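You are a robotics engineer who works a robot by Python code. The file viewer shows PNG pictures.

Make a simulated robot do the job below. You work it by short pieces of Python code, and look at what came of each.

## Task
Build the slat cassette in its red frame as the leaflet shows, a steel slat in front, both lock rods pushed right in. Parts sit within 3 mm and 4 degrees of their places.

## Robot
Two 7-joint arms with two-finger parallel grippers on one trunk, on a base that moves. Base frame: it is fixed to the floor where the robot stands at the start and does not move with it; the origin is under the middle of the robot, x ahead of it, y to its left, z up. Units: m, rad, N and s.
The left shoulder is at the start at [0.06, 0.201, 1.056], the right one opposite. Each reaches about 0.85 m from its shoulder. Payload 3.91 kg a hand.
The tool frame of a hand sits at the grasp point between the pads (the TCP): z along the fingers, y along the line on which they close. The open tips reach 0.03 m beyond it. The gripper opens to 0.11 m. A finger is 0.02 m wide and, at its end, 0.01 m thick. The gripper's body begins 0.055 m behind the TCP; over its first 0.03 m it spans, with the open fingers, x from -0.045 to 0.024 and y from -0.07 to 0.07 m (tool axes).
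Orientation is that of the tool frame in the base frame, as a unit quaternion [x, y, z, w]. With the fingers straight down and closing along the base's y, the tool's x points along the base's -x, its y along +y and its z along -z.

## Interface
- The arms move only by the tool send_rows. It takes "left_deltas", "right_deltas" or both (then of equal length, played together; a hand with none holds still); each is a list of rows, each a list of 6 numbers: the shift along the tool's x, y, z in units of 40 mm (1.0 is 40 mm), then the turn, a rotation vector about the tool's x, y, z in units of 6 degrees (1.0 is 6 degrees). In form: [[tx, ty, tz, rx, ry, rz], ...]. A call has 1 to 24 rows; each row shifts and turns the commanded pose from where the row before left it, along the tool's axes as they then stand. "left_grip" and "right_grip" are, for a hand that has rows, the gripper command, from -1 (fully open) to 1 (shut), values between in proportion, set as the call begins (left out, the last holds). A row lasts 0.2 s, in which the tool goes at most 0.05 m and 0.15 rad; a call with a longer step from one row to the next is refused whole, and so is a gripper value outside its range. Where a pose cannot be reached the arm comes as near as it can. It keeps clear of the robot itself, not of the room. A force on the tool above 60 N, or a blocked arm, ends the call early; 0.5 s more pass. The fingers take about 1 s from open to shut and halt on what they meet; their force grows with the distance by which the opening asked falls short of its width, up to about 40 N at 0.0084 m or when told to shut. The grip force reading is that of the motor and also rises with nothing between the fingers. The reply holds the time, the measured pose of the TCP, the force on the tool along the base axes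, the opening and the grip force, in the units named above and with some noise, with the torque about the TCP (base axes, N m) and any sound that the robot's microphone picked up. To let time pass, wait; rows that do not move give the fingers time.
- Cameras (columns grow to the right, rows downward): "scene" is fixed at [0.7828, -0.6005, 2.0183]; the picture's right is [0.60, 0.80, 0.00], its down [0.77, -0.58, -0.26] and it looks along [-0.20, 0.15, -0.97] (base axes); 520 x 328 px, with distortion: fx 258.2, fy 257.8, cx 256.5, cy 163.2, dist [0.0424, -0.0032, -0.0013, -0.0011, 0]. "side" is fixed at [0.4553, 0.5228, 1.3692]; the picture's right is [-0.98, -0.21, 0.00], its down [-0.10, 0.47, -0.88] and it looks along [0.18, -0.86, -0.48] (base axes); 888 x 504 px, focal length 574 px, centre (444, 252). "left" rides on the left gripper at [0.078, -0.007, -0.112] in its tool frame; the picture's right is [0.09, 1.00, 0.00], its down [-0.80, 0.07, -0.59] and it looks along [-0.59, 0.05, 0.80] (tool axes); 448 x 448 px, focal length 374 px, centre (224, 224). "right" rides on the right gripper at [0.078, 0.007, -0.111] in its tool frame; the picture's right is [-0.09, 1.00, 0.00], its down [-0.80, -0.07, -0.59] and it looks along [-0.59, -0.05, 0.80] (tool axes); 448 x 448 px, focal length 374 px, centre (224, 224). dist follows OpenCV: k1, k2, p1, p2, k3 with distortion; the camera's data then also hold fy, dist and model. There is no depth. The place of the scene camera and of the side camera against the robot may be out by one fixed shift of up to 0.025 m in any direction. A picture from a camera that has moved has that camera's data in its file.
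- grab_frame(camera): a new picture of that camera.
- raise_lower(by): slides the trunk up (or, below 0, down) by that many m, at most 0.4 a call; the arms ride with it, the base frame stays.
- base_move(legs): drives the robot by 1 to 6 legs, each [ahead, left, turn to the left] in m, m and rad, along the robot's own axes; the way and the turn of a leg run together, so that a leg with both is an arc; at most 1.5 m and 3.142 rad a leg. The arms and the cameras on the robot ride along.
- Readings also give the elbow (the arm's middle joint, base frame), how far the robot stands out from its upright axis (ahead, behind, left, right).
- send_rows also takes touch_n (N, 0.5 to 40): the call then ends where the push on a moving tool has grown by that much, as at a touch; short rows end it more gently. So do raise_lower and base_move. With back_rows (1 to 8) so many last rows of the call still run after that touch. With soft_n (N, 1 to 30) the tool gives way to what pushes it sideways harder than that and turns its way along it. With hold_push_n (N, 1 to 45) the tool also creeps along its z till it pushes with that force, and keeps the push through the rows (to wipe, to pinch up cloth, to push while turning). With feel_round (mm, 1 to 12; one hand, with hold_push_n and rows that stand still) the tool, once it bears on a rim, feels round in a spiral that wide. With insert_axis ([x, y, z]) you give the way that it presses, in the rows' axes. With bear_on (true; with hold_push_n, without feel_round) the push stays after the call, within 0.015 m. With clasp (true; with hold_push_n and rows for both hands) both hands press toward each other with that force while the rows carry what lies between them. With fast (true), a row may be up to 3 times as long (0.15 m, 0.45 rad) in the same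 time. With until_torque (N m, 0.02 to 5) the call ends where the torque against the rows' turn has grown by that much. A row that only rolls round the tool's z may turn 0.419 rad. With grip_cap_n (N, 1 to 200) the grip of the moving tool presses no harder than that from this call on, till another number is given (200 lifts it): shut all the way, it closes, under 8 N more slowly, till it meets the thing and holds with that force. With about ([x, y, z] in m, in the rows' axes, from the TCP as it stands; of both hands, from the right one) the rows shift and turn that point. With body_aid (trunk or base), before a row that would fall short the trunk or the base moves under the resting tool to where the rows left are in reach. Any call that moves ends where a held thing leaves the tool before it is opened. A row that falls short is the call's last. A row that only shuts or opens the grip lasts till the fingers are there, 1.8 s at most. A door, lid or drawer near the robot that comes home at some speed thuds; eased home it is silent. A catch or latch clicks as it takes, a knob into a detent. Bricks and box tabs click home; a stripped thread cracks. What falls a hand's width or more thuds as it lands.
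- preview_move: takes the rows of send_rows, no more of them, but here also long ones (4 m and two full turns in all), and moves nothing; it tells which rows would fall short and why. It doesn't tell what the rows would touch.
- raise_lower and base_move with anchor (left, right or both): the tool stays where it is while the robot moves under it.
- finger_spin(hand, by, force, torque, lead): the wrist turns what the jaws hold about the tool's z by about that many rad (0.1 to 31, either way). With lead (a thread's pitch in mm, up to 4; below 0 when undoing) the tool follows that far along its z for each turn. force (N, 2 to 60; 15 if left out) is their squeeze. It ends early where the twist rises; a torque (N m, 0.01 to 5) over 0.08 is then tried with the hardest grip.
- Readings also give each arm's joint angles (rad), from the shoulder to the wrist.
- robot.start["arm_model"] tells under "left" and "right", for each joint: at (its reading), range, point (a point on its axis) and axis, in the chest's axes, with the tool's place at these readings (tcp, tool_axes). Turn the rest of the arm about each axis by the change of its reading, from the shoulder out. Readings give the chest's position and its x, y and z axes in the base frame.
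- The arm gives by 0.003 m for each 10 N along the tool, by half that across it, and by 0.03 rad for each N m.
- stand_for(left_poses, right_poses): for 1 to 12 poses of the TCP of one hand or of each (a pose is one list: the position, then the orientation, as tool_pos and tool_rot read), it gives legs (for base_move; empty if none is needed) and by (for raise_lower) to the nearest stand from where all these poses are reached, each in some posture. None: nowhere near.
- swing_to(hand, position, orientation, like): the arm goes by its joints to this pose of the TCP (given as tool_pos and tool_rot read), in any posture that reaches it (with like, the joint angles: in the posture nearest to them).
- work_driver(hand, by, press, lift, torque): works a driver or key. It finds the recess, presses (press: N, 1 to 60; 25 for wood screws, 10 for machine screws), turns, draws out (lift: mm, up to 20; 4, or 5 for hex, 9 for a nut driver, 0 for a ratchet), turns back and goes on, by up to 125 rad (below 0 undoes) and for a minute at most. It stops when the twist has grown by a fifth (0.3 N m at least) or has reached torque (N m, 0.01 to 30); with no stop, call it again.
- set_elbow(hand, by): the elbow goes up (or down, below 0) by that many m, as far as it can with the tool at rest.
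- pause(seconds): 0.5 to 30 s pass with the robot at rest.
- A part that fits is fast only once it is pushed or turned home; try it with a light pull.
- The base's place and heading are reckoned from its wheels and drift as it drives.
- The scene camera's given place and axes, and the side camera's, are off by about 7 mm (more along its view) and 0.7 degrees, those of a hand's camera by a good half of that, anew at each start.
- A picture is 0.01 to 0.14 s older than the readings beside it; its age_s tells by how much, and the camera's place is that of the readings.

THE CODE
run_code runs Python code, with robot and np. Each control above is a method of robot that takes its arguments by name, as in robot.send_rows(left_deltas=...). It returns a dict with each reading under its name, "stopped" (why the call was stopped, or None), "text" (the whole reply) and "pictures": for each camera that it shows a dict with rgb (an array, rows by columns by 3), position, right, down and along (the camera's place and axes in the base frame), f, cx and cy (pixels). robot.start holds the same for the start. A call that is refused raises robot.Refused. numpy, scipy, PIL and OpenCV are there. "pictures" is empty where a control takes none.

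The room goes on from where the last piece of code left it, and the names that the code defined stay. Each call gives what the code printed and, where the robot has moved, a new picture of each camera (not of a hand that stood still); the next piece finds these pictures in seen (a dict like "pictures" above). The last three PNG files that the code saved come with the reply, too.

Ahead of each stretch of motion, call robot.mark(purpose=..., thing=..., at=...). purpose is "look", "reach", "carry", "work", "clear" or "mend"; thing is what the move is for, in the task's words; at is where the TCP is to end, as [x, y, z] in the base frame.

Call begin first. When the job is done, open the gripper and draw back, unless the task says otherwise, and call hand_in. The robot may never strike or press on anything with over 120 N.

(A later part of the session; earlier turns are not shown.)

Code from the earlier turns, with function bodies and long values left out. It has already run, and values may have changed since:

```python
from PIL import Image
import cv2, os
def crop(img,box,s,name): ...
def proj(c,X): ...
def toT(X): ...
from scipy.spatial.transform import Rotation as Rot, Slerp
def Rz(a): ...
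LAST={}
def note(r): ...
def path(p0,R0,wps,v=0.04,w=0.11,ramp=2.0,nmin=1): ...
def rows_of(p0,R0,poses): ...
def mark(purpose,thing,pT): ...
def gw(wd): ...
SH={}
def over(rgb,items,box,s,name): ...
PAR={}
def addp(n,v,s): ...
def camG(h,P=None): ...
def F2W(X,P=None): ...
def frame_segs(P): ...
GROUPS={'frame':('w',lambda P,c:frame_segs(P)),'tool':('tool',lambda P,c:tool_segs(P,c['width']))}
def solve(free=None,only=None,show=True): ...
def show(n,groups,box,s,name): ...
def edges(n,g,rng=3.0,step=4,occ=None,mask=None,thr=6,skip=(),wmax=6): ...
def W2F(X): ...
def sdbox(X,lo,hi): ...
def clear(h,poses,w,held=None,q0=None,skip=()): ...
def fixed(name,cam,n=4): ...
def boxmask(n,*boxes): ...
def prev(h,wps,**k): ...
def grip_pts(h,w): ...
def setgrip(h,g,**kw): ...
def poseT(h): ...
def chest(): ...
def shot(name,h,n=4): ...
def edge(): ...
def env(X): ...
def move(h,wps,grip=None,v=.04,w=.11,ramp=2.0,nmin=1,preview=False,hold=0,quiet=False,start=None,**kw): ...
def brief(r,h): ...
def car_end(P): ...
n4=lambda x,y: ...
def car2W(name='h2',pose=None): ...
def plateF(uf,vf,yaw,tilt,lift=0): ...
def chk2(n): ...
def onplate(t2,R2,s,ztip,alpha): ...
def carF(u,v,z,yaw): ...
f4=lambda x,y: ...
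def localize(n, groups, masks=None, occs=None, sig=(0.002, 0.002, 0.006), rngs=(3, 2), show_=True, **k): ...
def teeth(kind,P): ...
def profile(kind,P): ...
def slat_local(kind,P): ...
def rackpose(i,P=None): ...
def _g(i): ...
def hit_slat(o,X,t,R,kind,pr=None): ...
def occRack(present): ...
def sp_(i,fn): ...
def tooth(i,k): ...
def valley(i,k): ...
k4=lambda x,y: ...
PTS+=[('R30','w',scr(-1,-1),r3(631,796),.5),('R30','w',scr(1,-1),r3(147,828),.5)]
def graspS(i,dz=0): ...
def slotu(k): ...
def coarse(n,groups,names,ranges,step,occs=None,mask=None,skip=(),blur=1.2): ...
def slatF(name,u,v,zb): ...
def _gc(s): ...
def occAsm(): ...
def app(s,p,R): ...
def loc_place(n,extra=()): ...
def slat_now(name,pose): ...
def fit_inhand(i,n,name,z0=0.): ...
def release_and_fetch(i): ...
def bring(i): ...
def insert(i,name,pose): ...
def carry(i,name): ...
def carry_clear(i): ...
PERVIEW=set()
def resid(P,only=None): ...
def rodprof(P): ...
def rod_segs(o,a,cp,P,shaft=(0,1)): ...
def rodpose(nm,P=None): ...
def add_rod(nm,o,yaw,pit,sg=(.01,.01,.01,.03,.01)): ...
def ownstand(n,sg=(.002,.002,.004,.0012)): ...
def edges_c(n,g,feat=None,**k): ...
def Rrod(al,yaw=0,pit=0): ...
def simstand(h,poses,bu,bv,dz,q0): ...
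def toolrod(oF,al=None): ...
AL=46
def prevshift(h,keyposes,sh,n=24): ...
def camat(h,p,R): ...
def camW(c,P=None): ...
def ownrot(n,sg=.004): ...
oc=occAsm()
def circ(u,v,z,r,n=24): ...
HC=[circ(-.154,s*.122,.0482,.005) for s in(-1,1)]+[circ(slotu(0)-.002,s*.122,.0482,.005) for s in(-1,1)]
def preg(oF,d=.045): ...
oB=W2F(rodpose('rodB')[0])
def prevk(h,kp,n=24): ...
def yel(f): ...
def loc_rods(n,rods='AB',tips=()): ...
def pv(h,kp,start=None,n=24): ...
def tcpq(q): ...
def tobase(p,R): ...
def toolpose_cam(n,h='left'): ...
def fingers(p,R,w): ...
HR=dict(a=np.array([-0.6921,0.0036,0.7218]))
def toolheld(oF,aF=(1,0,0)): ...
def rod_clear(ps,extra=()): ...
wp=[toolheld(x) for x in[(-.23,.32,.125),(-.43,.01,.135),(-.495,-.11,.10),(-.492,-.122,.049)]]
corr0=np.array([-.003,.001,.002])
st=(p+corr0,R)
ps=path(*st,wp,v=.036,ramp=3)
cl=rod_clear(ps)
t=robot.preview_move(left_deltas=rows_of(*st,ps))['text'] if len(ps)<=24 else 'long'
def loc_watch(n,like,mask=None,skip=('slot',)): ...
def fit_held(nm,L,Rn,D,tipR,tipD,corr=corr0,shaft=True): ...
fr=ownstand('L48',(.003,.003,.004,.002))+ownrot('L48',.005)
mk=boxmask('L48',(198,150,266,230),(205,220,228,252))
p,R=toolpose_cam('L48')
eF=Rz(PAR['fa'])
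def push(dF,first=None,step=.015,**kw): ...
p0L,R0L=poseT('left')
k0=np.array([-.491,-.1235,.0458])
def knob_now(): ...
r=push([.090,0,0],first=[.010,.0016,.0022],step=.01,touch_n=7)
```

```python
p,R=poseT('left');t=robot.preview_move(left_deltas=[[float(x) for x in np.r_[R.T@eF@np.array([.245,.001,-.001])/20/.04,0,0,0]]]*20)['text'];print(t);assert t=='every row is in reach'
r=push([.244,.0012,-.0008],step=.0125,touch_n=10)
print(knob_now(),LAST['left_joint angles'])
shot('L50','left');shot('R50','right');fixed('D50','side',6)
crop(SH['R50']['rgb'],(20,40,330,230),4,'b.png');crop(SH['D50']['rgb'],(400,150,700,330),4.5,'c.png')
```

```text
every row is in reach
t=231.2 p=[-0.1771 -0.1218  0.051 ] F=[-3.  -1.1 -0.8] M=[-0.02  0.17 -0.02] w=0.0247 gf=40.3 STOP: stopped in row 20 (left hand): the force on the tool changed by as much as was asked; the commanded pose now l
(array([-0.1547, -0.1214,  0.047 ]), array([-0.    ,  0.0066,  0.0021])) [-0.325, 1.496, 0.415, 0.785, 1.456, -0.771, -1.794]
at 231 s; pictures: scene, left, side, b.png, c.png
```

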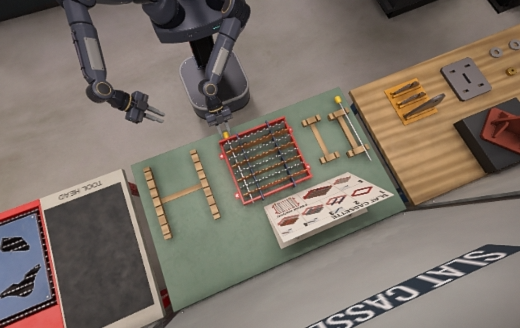

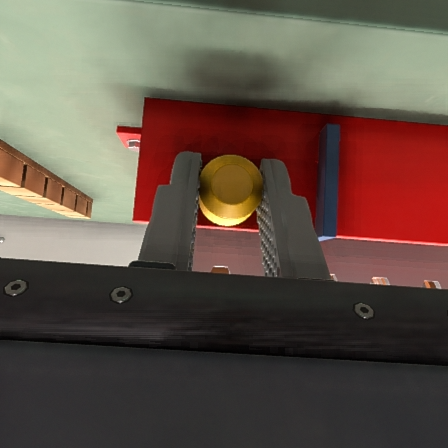

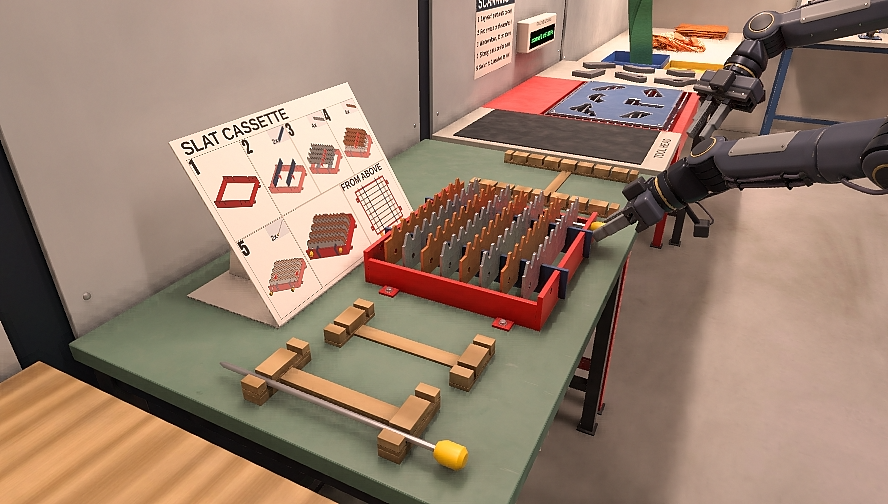

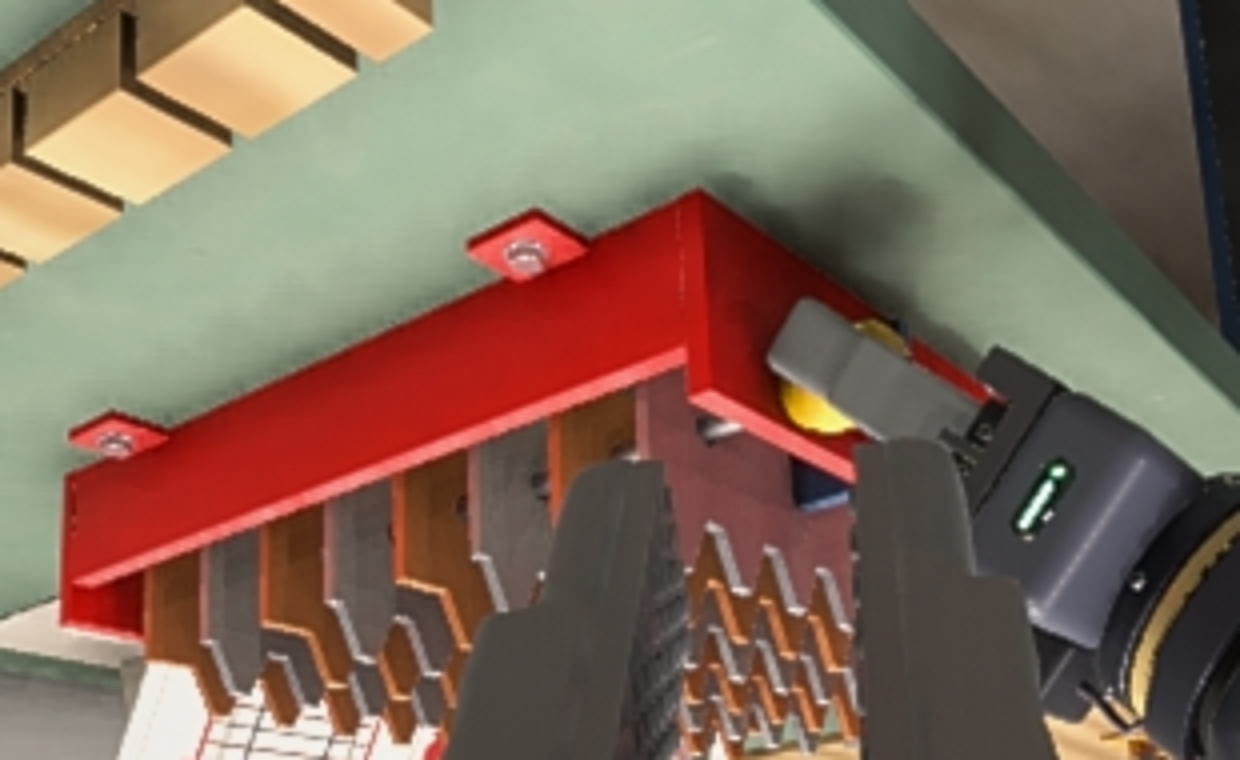

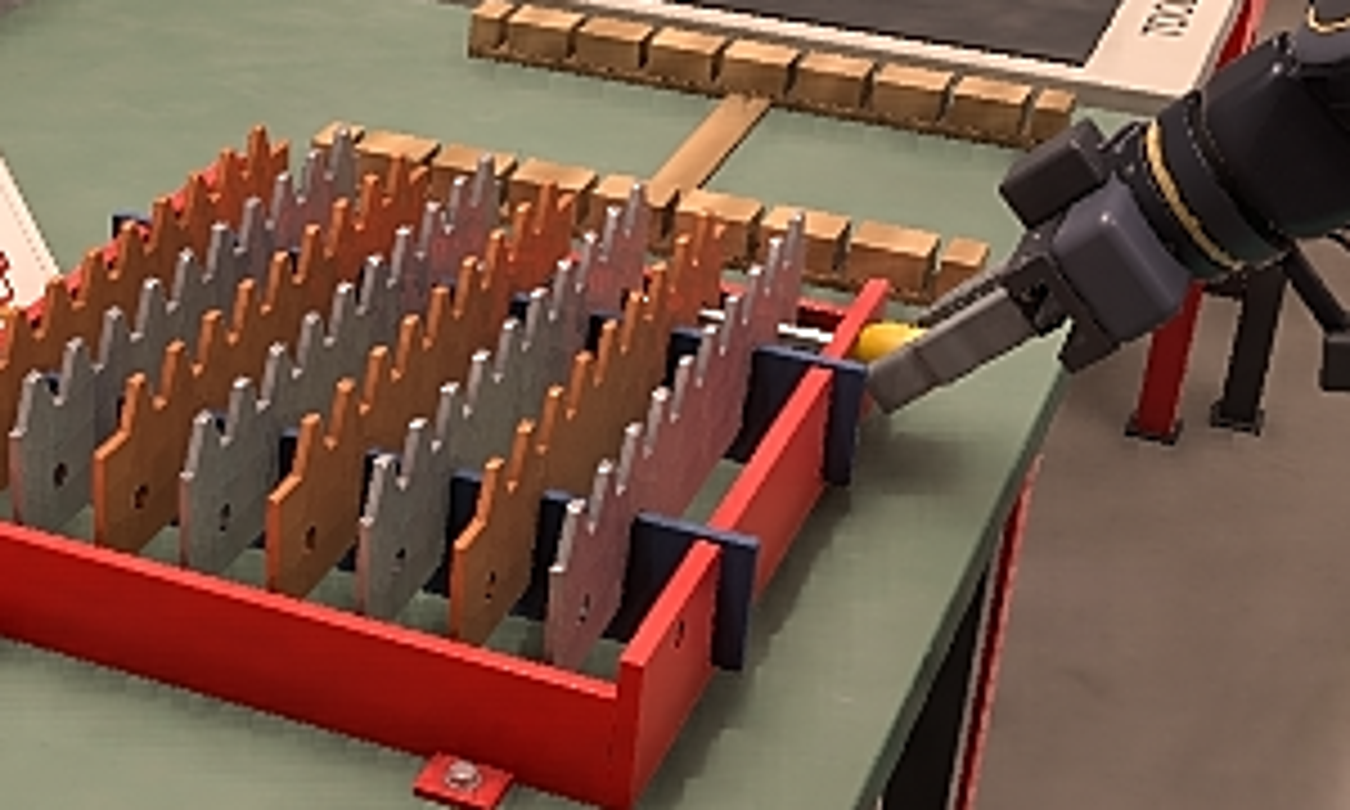

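```python
loc_watch('R50','R48',mask=boxmask('R50',(205,110,330,230)));loc_watch('D50','D42',mask=boxmask('D50',(588,190,700,250)))
for k,s in(('R',-1),('L',1)): add_rod('home'+k,F2W([-.154,s*.122,.0472]),PAR['fa'],0,(.004,.001,.001,.002,.002))
show('R50',['homeR'],(195,100,265,165),14,'a.png');show('D50',['homeR'],(570,205,625,250),16,'b.png')
fr=ownstand('L50',(.003,.003,.004,.002))+ownrot('L50',.005);mk=boxmask('L50',(195,150,266,230))
coarse('L50',['frame'],[fr[0],fr[1],fr[3]],[.006,.006,.006],.001,{'frame':oc},mk,skip=('slot',))
for rg in(3,2): edges('L50','frame',rng=rg,occ=oc,thr=5,skip=('slot',),mask=mk);solve(fr,['L50'],show=rg<3)
p,R=toolpose_cam('L50');print('left cam: knob',W2F(p+R@HR['o']),'fingertip corner',W2F(p+R@[-.01,0,.03]))
p,R=poseT('left');corrB=np.array([-.0045,.002,.002])
pgB=preg(oB,.06)
wpB=[(p-R[:,2]*.035+[-.012,0,0],R),(p+[-.085,.12,.06],Rrod(46)),(pgB[0]+[-.045,-.10,.025]-corrB,Rrod(46)),(pgB[0]-corrB,pgB[1])]
prev('left',wpB,v=.042,ramp=3);ps=path(p,R,wpB,v=.042,ramp=3);print(clear('left',ps,.04,skip=(('fing','rods'),)))
G=grip_pts('left',.04);print([round(float(min(min(sdbox(W2F(X@B.T+a),(-.188,v-.013,z-.013),(-.13,v+.013,z+.013)).min() for v,z in((-.122,.048),(.45,.025),(-.075,.05),(.075,.05))) for X in G.values())),3) for a,B in ps])
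```

```text
rms 0.317 145 qR50u=5.7±0.6 qR50v=-5.5±0.8 qR50a=-6.3±1.2 qR50z=0.9±0.7 wR500=-1.0±1.3 wR501=0.9±1.2 wR502=-2.6±1.2
rms 0.249 213 qD50u=-0.5±0.2 qD50v=-0.5±0.3 qD50a=0.1±0.3 qD50z=-0.7±0.2 wD500=0.4±0.2 wD501=-0.7±0.2 wD502=0.8±0.3
rms 0.644 85 qL50u=3.9±0.7 qL50v=-3.0±1.0 qL50a=-8.1±3.6 qL50z=0.1±0.8 wL500=-4.9±4.4 wL501=-1.3±4.3 wL502=-1.4±2.0
left cam: knob [-0.156  -0.1214  0.048 ] fingertip corner [-0.159  -0.1218  0.0454]
19 every row is in reach
[(('fing', 'frame'), np.float64(0.0066), 0), (('fing', 'table'), np.float64(0.0335), 0), (('fing', 'wood'), np.float64(0.0724), 18), (('fing', 'slats'), np.float64(0.0779), 0), (('body', 'frame'), np.float64(0.0819), 0), (('body', 'slats'), np.float64(0.0822), 0), (('body', 'table'), np.float64(0.0853), 0)]
[-0.004, 0.003, 0.022, 0.045, 0.06, 0.073, 0.068, 0.067, 0.065, 0.074, 0.099, 0.132, 0.144, 0.107, 0.072, 0.04, 0.023, 0.015, 0.014]
at 231 s; pictures: scene, side, a.png, b.png
```

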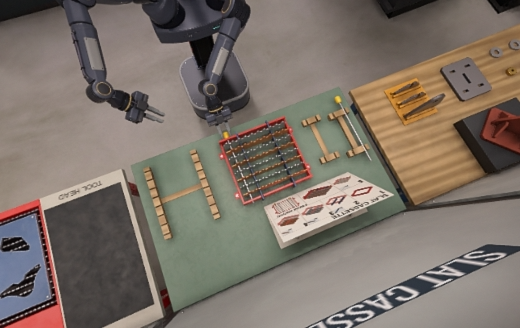

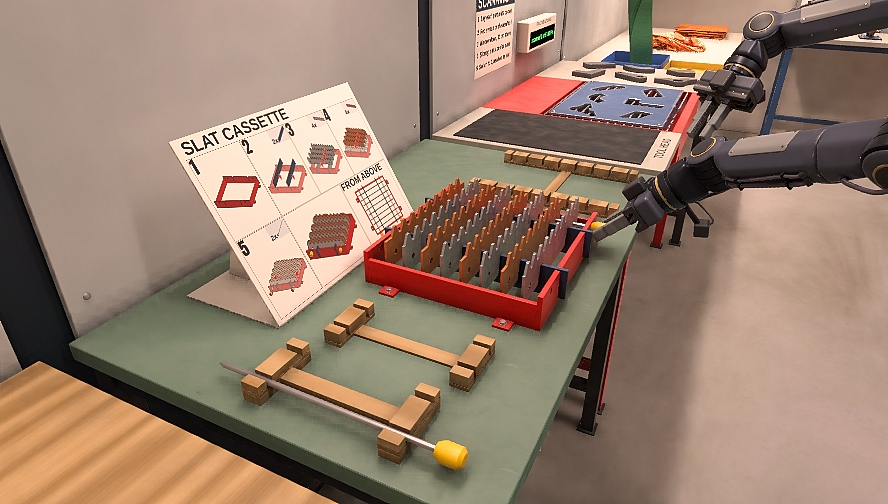

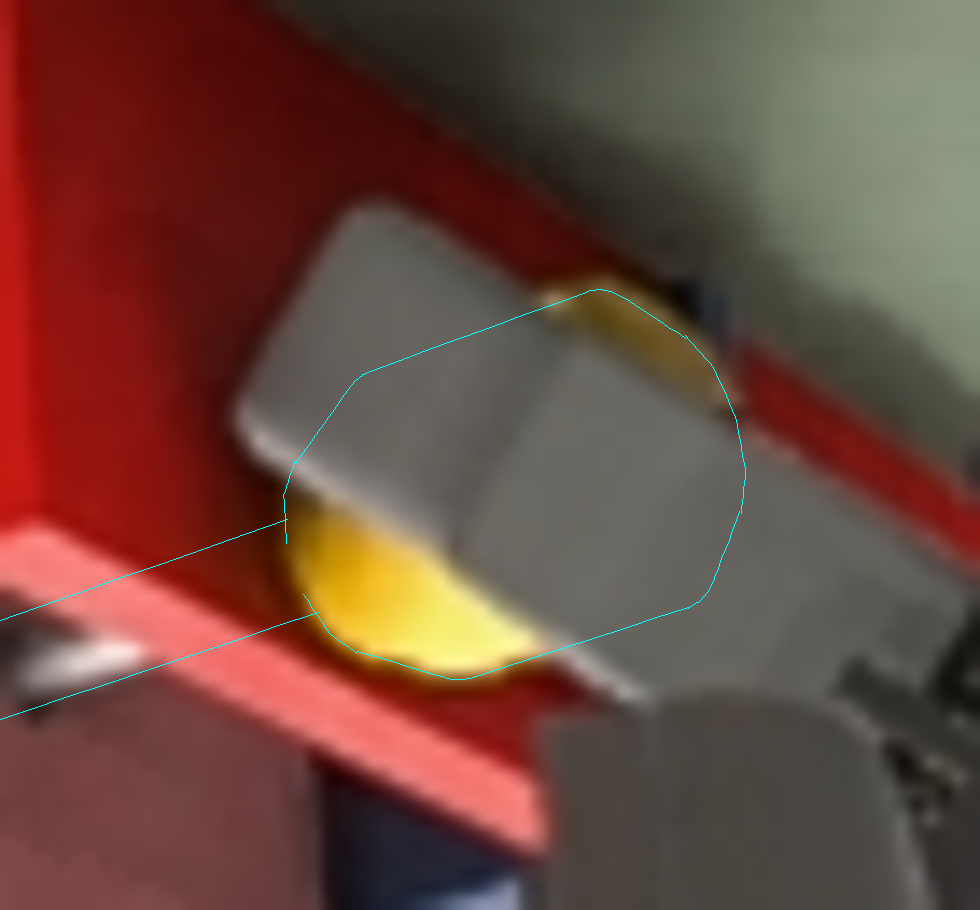

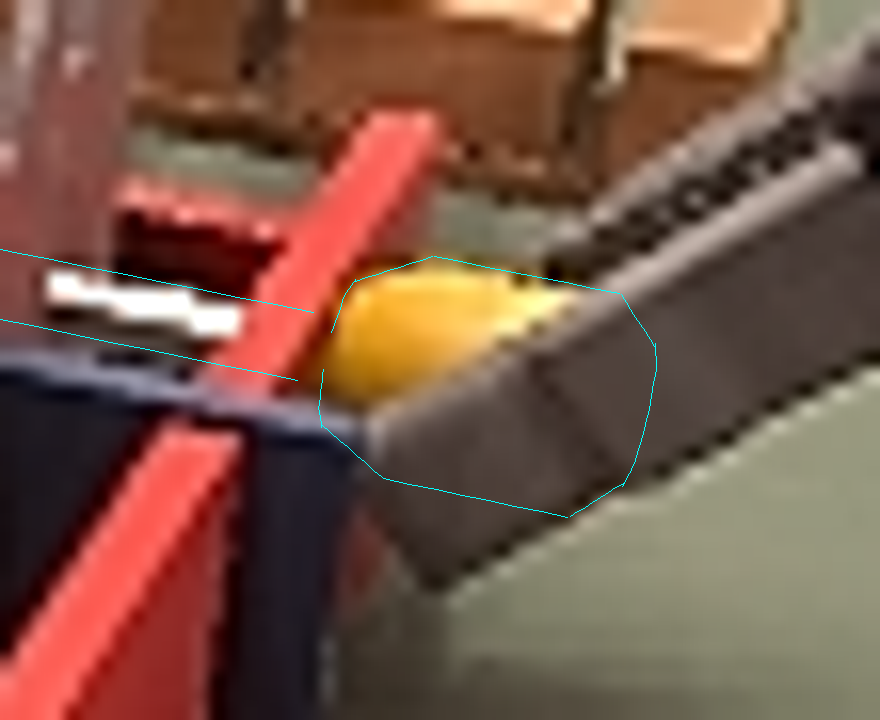

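```python
p,R=poseT('left');mark('clear','lock rod',p-R[:,2]*.05);setgrip('left',gw(.038))
p,R=poseT('left')
wpB=[(p-R[:,2]*.035+[-.012,0,0],R),(p+[-.085,.12,.06],Rrod(46)),(pgB[0]+[-.045,-.10,.025]-corrB,Rrod(46)),(pgB[0]-corrB,pgB[1])]
mark('reach','lock rod',toolrod(oB)[0])
r=move('left',wpB,v=.042,ramp=3,hold=1);assert not r['stopped'];print(LAST['left_joint angles'],poseT('left')[0]-wpB[-1][0])
shot('L51','left');shot('R51','right',6);fixed('D51','side',6)
for a in'uvaz': addp('s5'+a,PAR['qL45'+a],.003)
SH['L51']['stand']='s5'
pose=loc_rods('L51','B');print(pose[0]-poseT('left')[0],Rot.from_matrix(pose[1]@poseT('left')[1].T).as_rotvec())
show('L51',['rodB'],(130,60,330,250),5,'a.png')
loc_watch('R51','R50',mask=boxmask('R51',(210,115,250,155)));loc_watch('D51','D42',mask=boxmask('D51',(588,215,615,240)))
show('R51',['homeR'],(195,100,265,165),14,'b.png')
print(pv('left',[toolrod(oB),toolrod((-.15,.45,.075)),toolrod((-.45,.22,.085)),toolrod((-.49,.122,.048)),toolrod((-.154,.122,.048))],pose))
```

```text
t=232.3 p=[-0.1769 -0.1207  0.0517] F=[ 1.  -0.5  0. ] M=[0.01 0.   0.01] w=0.0374 gf=0.0 
t=236.6 p=[-0.1847  0.4491  0.0717] F=[ 0.3 -0.2  0.4] M=[-0.    0.01  0.01] w=0.0374 gf=0.0 
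[0.279, 1.025, -0.442, 1.012, 1.091, 0.45, -1.351] [ 0.0016  0.0017 -0.0002]
rms 0.645 83 qL51u=2.7±1.3 qL51v=-0.9±0.9 qL51a=-6.4±2.6 qL51z=2.6±0.7 wL510=0.2±2.8 wL511=-0.4±2.5 wL512=0.0±3.0
[-0.0059  0.0009  0.0025] [-0.      0.0002  0.0004]
rms 0.384 184 qR51u=6.1±0.6 qR51v=-4.6±0.6 qR51a=-5.8±1.1 qR51z=1.3±0.6 wR510=-1.3±1.0 wR511=1.7±1.1 wR512=-2.0±0.9
rms 0.247 215 qD51u=-0.5±0.2 qD51v=-0.5±0.3 qD51a=0.1±0.3 qD51z=-0.7±0.2 wD510=0.4±0.2 wD511=-0.7±0.2 wD512=0.8±0.3
([1, 1, 8, 2, 7], 'every row is in reach')
at 237 s; pictures: scene, left, side, a.png, b.png
```

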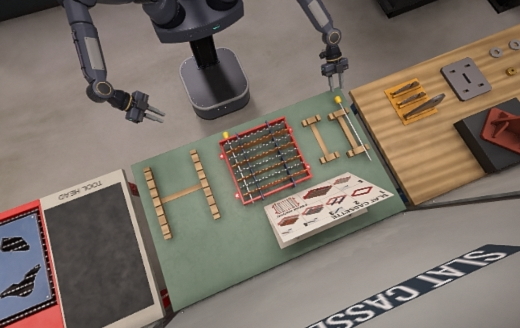

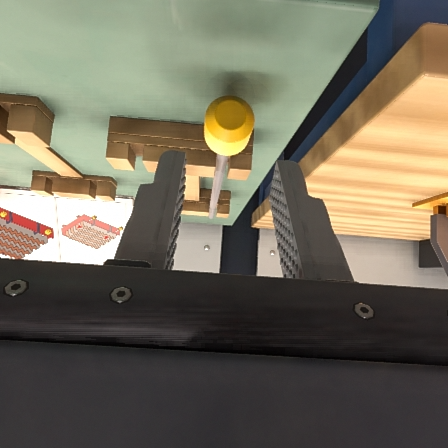

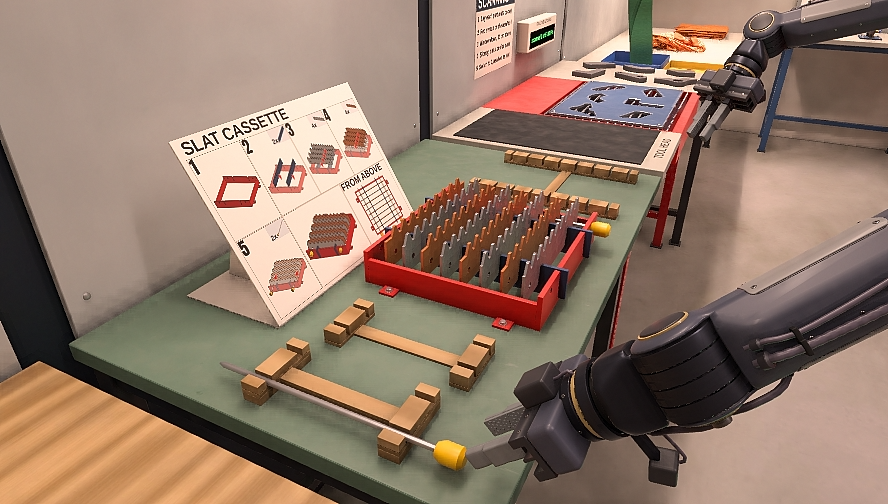

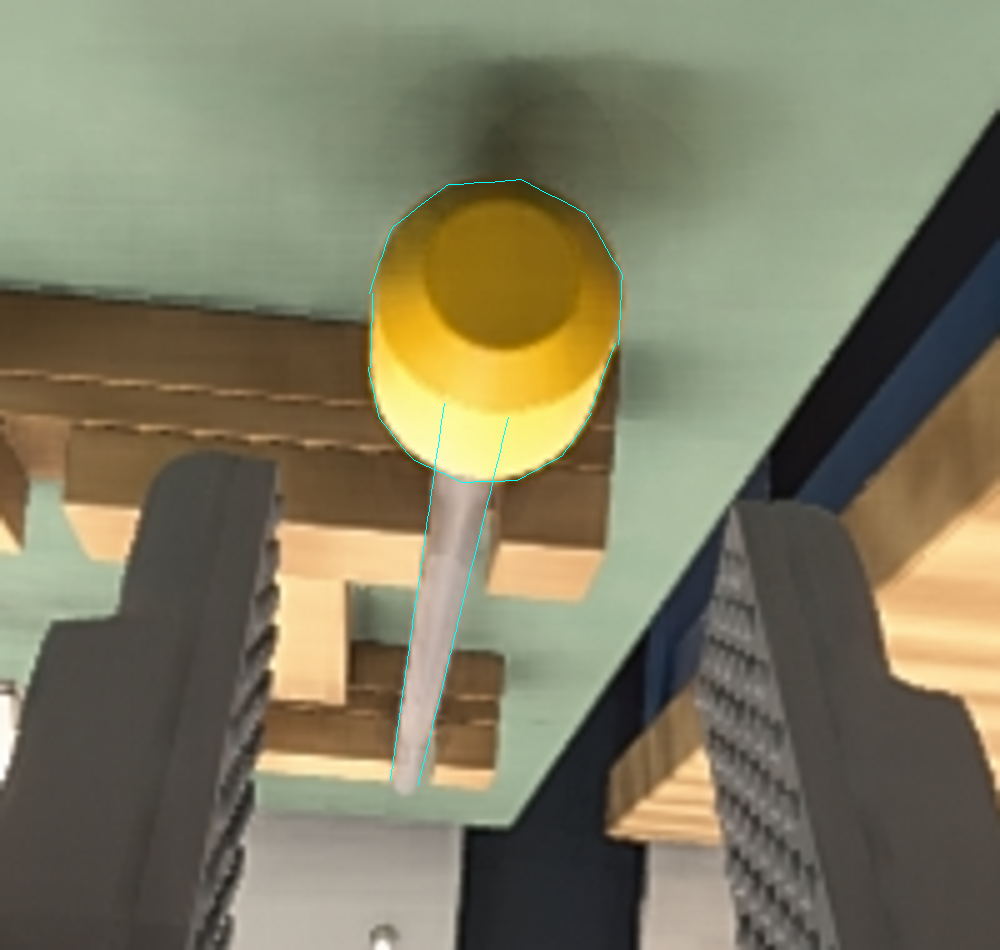

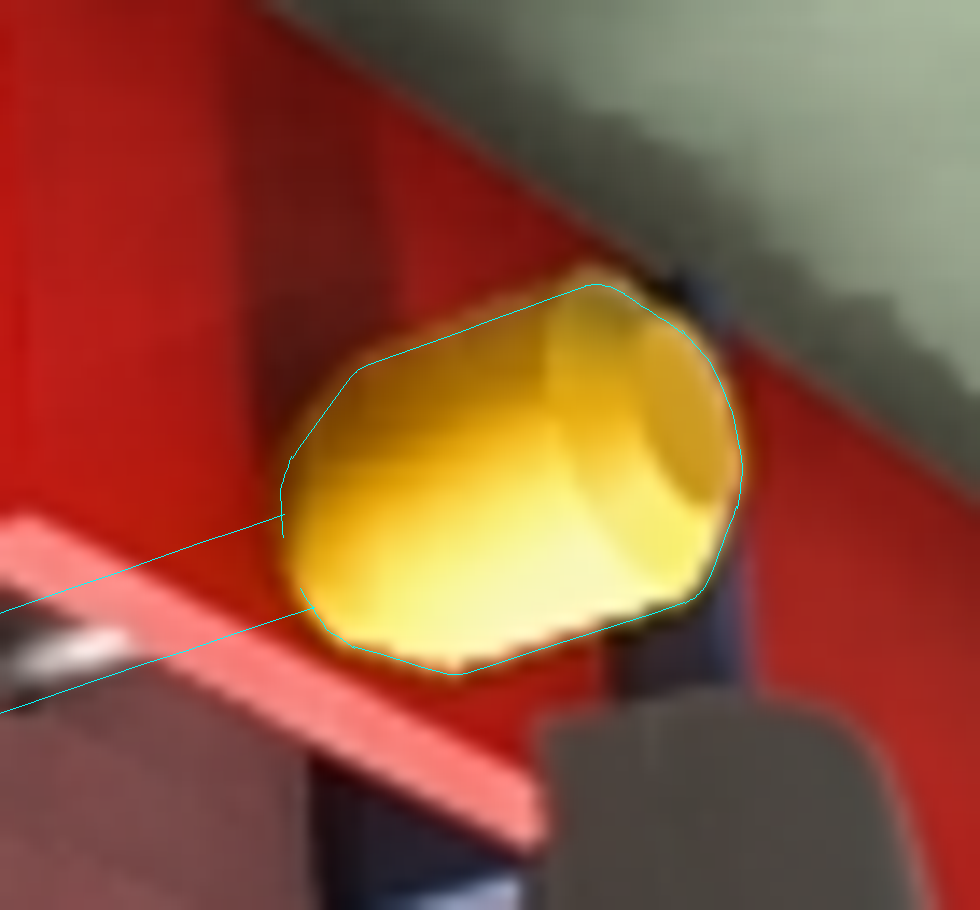

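```python
g=toolrod(oB);st=(pose[0]+[.0008,0,0],pose[1])
r=move('left',[g],v=.025,ramp=2,start=st,hold=1);assert not r['stopped']
shot('L52','left');SH['L52']['stand']='qL51'
p,R=loc_rods('L52','B');o,a=rodpose('rodB');bc=R.T@(o-a*.018-p);print('barrel centre in tool',bc,'axis',R.T@a)
assert np.abs(bc-[-.0015,0,.017]).max()<.003
r=setgrip('left',1);assert .022<r['left_gripper_width']<.028
shot('L53','left');HRA=dict(HR);HR['a']=R.T@a;HR['o']=bc*[1,0,1]+HR['a']*.018
print(proj(camG('left'),HR['o']+HR['a']*.32))
a_=np.hstack([SH[n]['rgb'][140:280,160:300] for n in('L46','L52','L53')]);Image.fromarray(a_).resize((1470,490),Image.BICUBIC).save('a.png')
```

```text
t=238.3 p=[-0.1446  0.4475  0.0232] F=[-0.3 -0.2  0.5] M=[ 0.02 -0.    0.02] w=0.0374 gf=0.1 
rms 0.837 86 qL52u=2.5±1.2 qL52v=-1.1±0.8 qL52a=-7.0±2.7 qL52z=4.5±0.4 wL520=0.0±2.5 wL521=-0.2±2.6 wL522=0.0±3.0
barrel centre in tool [-0.0037  0.0006  0.0182] axis [-0.6969  0.0025  0.7172]
t=239.1 p=[-0.144   0.4465  0.0239] F=[0.4 1.9 1.1] M=[ 0.05 -0.03  0.14] w=0.0247 gf=40.1 
[[209.0502 248.2532]]
at 239 s; pictures: scene, left, side, a.png
```

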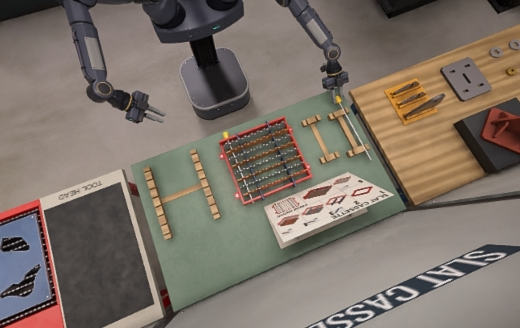

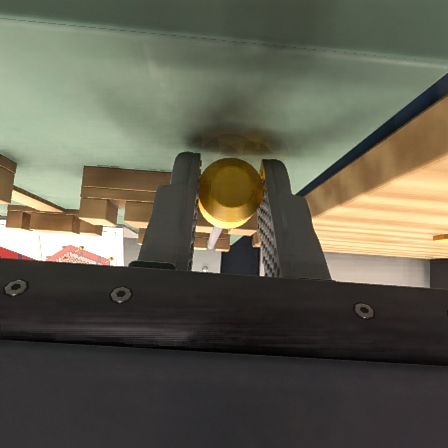

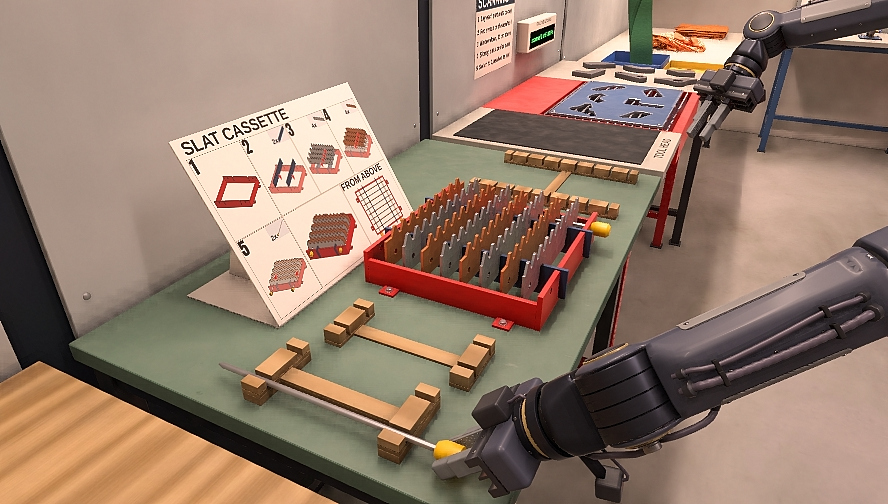

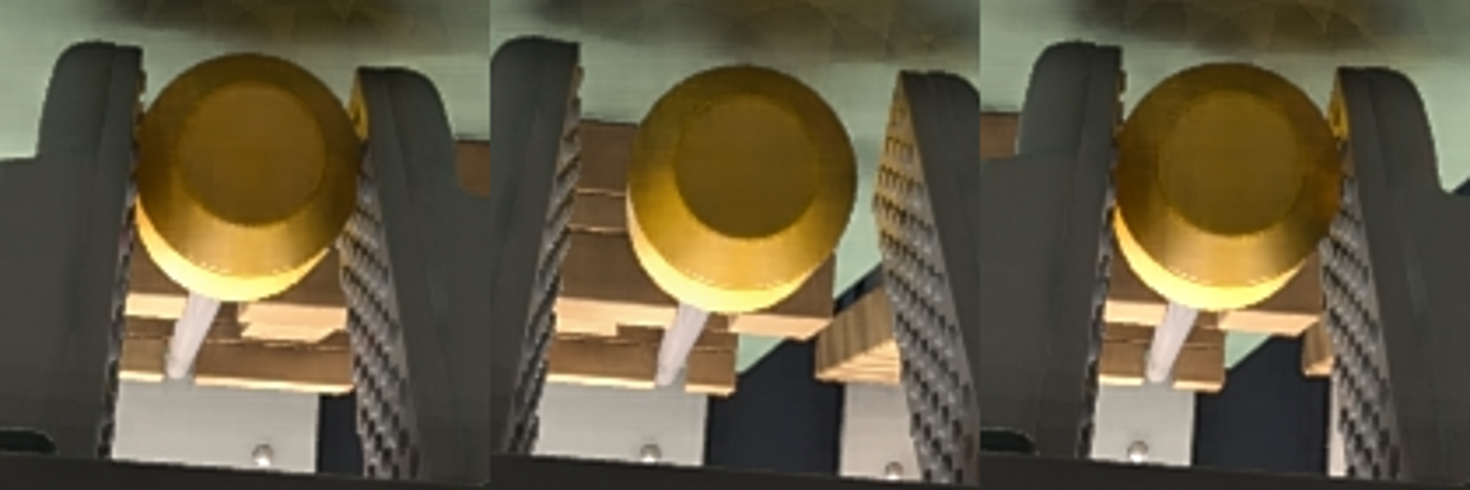

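```python
p,R=poseT('left');corr1=np.array([-.003,-.0005,0.0]);st=(p+corr1,R)
wp=[(st[0]+[-.001,0,.022],R)]+[toolheld(x) for x in[(-.17,.44,.08),(-.42,.26,.095),(-.493,.14,.08),(-.492,.122,.0488)]]
ps=path(*st,wp,v=.032,ramp=3);cl=rod_clear(ps[3:]);print(len(ps),cl)
t=robot.preview_move(left_deltas=rows_of(*st,ps))['text'] if len(ps)<=24 else 'long';print(t)
assert t=='every row is in reach' and min(v[0] for v in cl.values())>.010
mark('carry','lock rod',wp[-1][0])
r=move('left',wp,v=.032,ramp=3,start=st,hold=1);assert not r['stopped'];print(LAST['left_joint angles'],chest()[0])
shot('L54','left',6);shot('R54','right',6);fixed('D54','side',8)
crop(SH['L54']['rgb'],(170,200,290,280),10,'a.png');crop(SH['R54']['rgb'],(270,120,448,220),8,'b.png');crop(SH['D54']['rgb'],(520,240,860,400),4,'c.png')
```

```text
21 {'slats': (0.044, 13), 'frame': (0.014, 17), 'cL': (0.0404, 17), 'cR': (0.1901, 17), 'board': (0.122, 0), 'rack': (0.0408, 0)}
every row is in reach
t=244.3 p=[-0.5127  0.1255  0.0558] F=[-0.2  0.  -1. ] M=[-0.02  0.13 -0.05] w=0.0247 gf=39.7 
[-1.243, 1.419, -1.079, 2.534, 2.859, 0.895, -2.0] [-0.8988 -0.009   0.2522]
at 244 s; pictures: scene, left, side, a.png, b.png, c.png
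```

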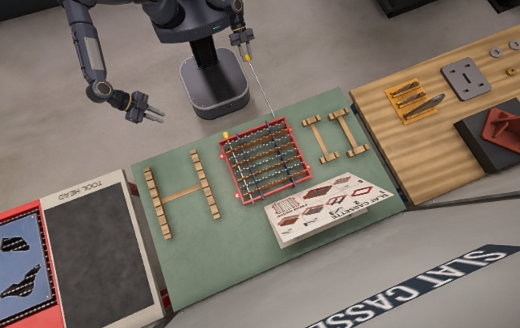

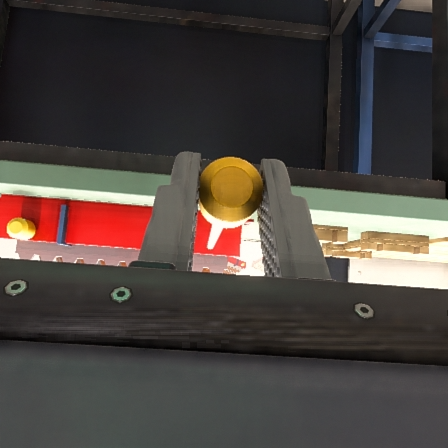

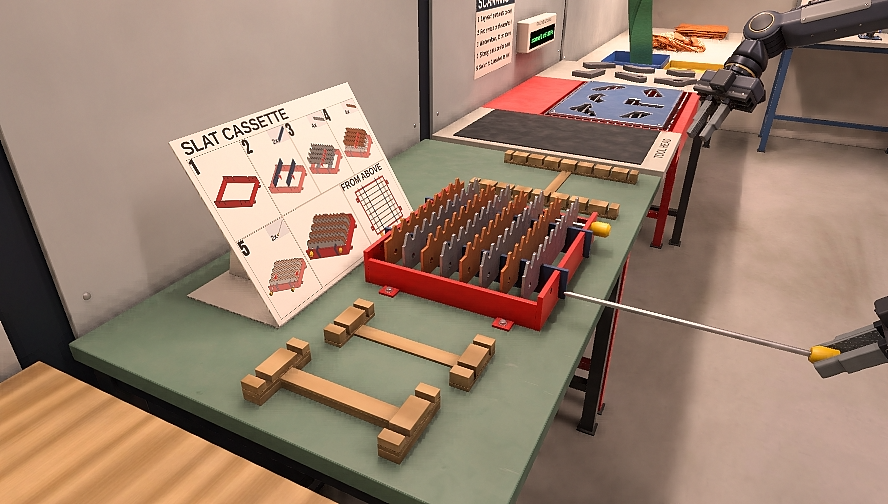

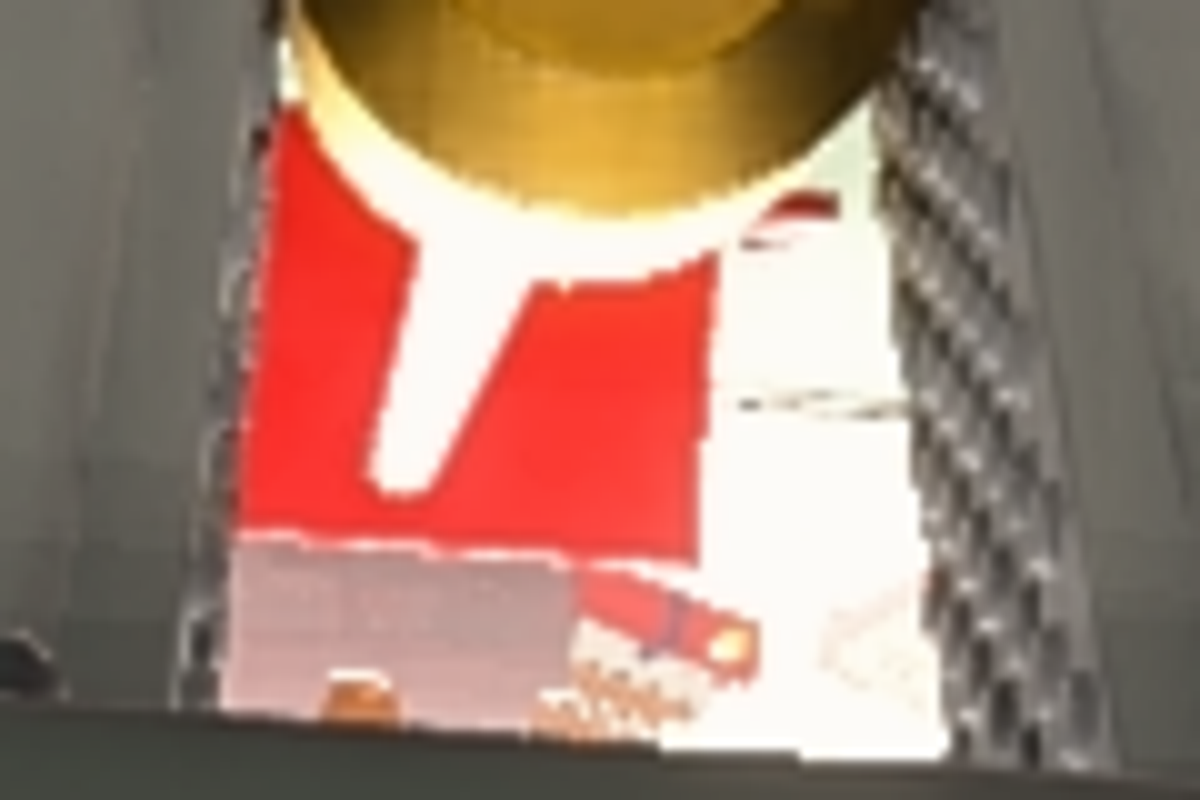

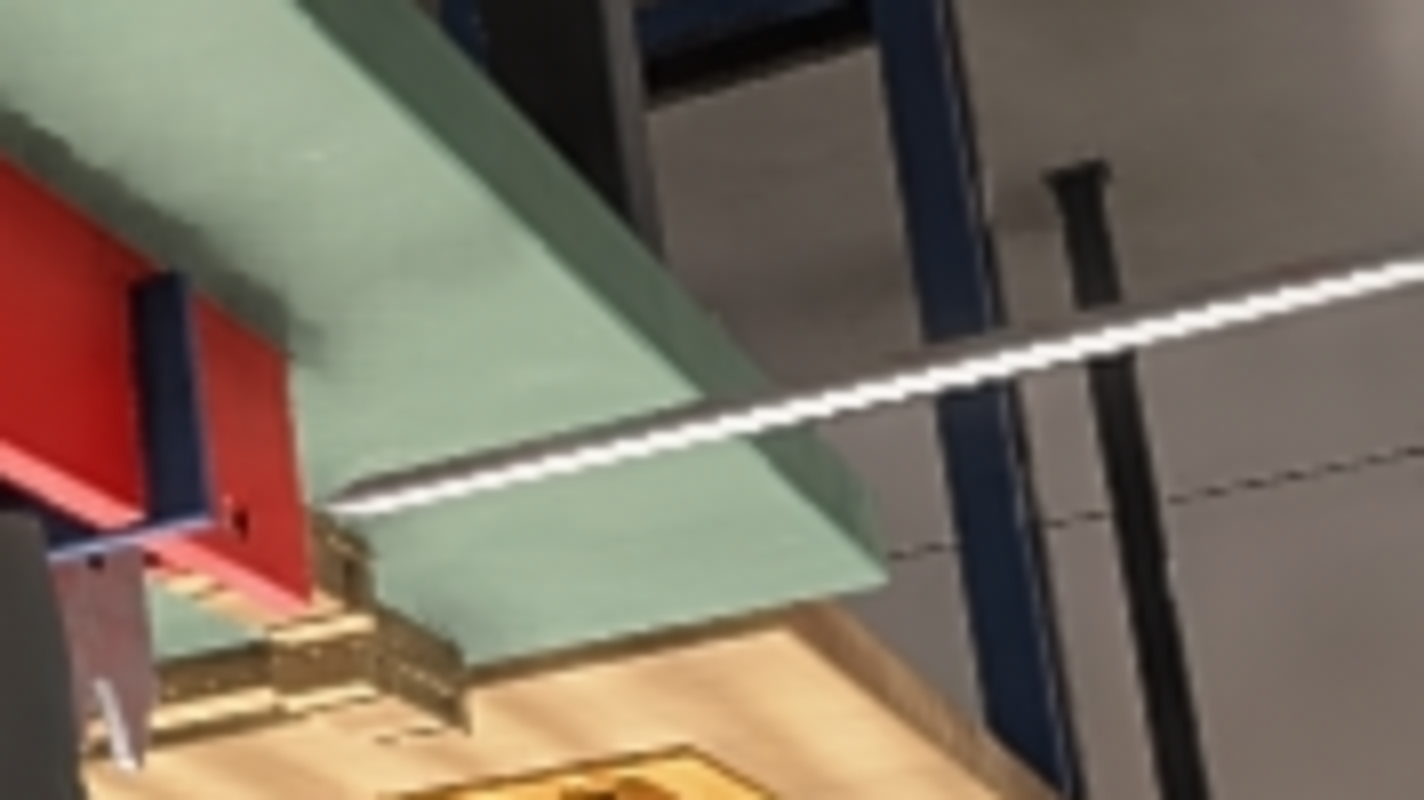

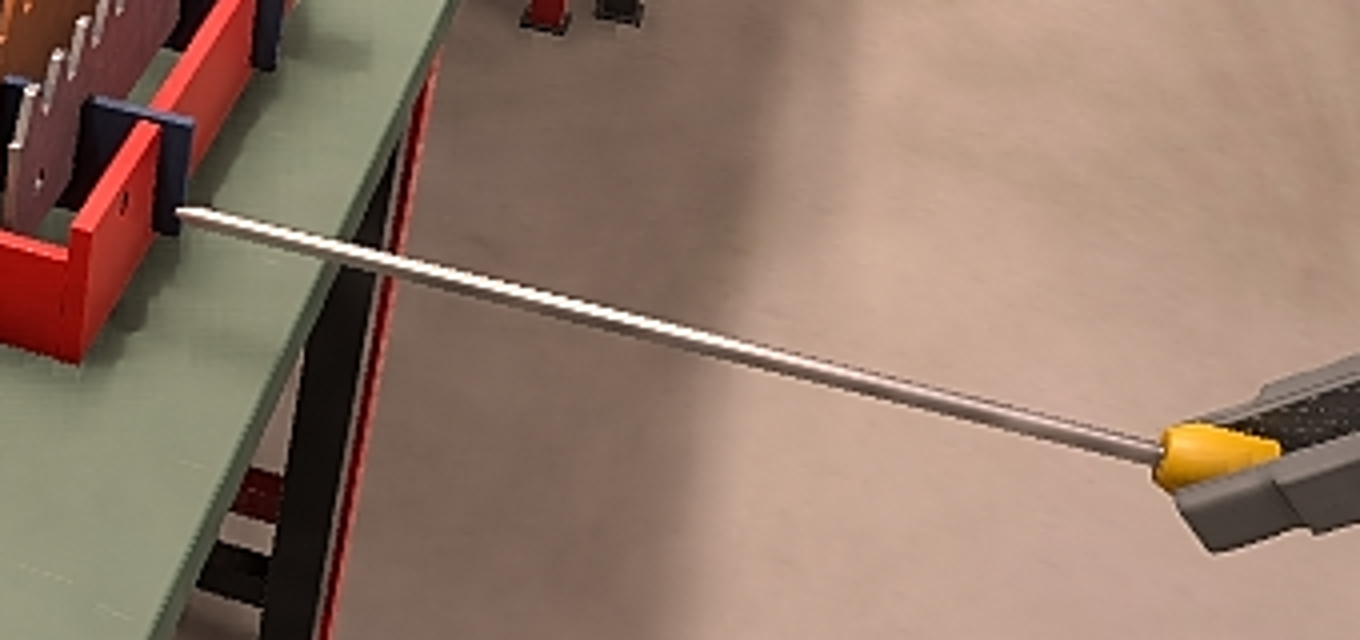

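```python
loc_watch('R54','R51',mask=boxmask('R54',(210,115,250,155)));loc_watch('D54','D42',mask=boxmask('D54',(588,215,615,240),(560,285,580,300)))
o,a=fit_held('hB','L54','R54','D54',(270+322/8,120+506/8),(520+177/4,240+213/4),corr=corr1)
for n,box,s,f in(('R54',(270,120,448,220),8,'b.png'),('D54',(520,240,860,400),4,'c.png')):
    over(SH[n]['rgb'],[(camW(n),list(GROUPS['hB'][1](PAR,SH[n]).values()),'cyan'),(camW(n),HC,'yellow')],box,s,f)
fr=ownstand('L54',(.003,.003,.004,.002))+ownrot('L54',.005)
mk=boxmask('L54',(198,150,266,230),(205,220,228,252),(0,212,40,245))
coarse('L54',['frame'],[fr[1],fr[3]],[.006,.006],.0005,{'frame':oc},mk,skip=('slot',))
for rg in(2,1.5): edges('L54','frame',rng=rg,occ=oc,thr=5,skip=('slot',),mask=mk);solve(fr,['L54'],show=rg<2)
p,R=toolpose_cam('L54');print('left cam: knob',W2F(p+R@HR['o']),'tip',W2F(p+R@(HR['o']+HR['a']*.32)))
over(SH['L54']['rgb'],[(camW('L54'),list(GROUPS['hB'][1](PAR,SH['L54']).values()),'cyan'),(camW('L54'),HC[:2]+list(frame_segs(PAR).values()),'yellow')],(0,185,270,275),5.2,'a.png')
p,R=poseT('left');print(p-(wp[-1][0]-corr1),Rot.from_matrix(R@wp[-1][1].T).as_rotvec())
print(robot.preview_move(left_deltas=[[float(x) for x in np.r_[R.T@eF@np.array([.005,0,-.0015])/.04,0,0,0]]]*2+[[float(x) for x in np.r_[R.T@eF@np.array([.335,0,0])/22/.04,0,0,0]]]*22)['text'])
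print(LAST['left_elbow'],toT(LAST['left_elbow']) if 'toT' in globals() else '')
```

```text
rms 0.377 180 qR54u=5.4±0.6 qR54v=-4.5±0.6 qR54a=-6.4±1.1 qR54z=1.1±0.6 wR540=-1.6±1.0 wR541=1.7±1.1 wR542=-0.4±0.9
rms 0.252 215 qD54u=-0.5±0.2 qD54v=-0.5±0.3 qD54a=0.1±0.3 qD54z=-0.7±0.2 wD540=0.4±0.2 wD541=-0.7±0.2 wD542=0.8±0.3
by readings: knob [-0.4918  0.1213  0.0526] tip [-0.1718  0.1211  0.0523]
rms 0.325 502 hBu=-484.4±0.4 hBv=124.4±0.8 hBz=44.3±0.5 hBy=-9.9±3.5 hBp=-6.1±2.1
by pictures: knob [-0.4942  0.1212  0.0511] tip [-0.1742  0.1224  0.0492] yaw 0.0039 pitch -0.0061
rms 0.366 89 qL54u=3.0±2.1 qL54v=-1.5±2.0 qL54a=-7.9±3.9 qL54z=0.3±1.6 wL540=-0.9±3.1 wL541=-2.0±3.7 wL542=-0.4±1.2
left cam: knob [-0.4939  0.1223  0.0531] tip [-0.1739  0.1213  0.0532]
[ 0.0002 -0.0007  0.0038] [-0.0038  0.0007 -0.0007]
every row is in reach
[-0.1772, -0.2836, 1.2668] [-0.7416 -0.0935  0.4098]
at 244 s; pictures: scene, side, b.png, c.png, a.png
```

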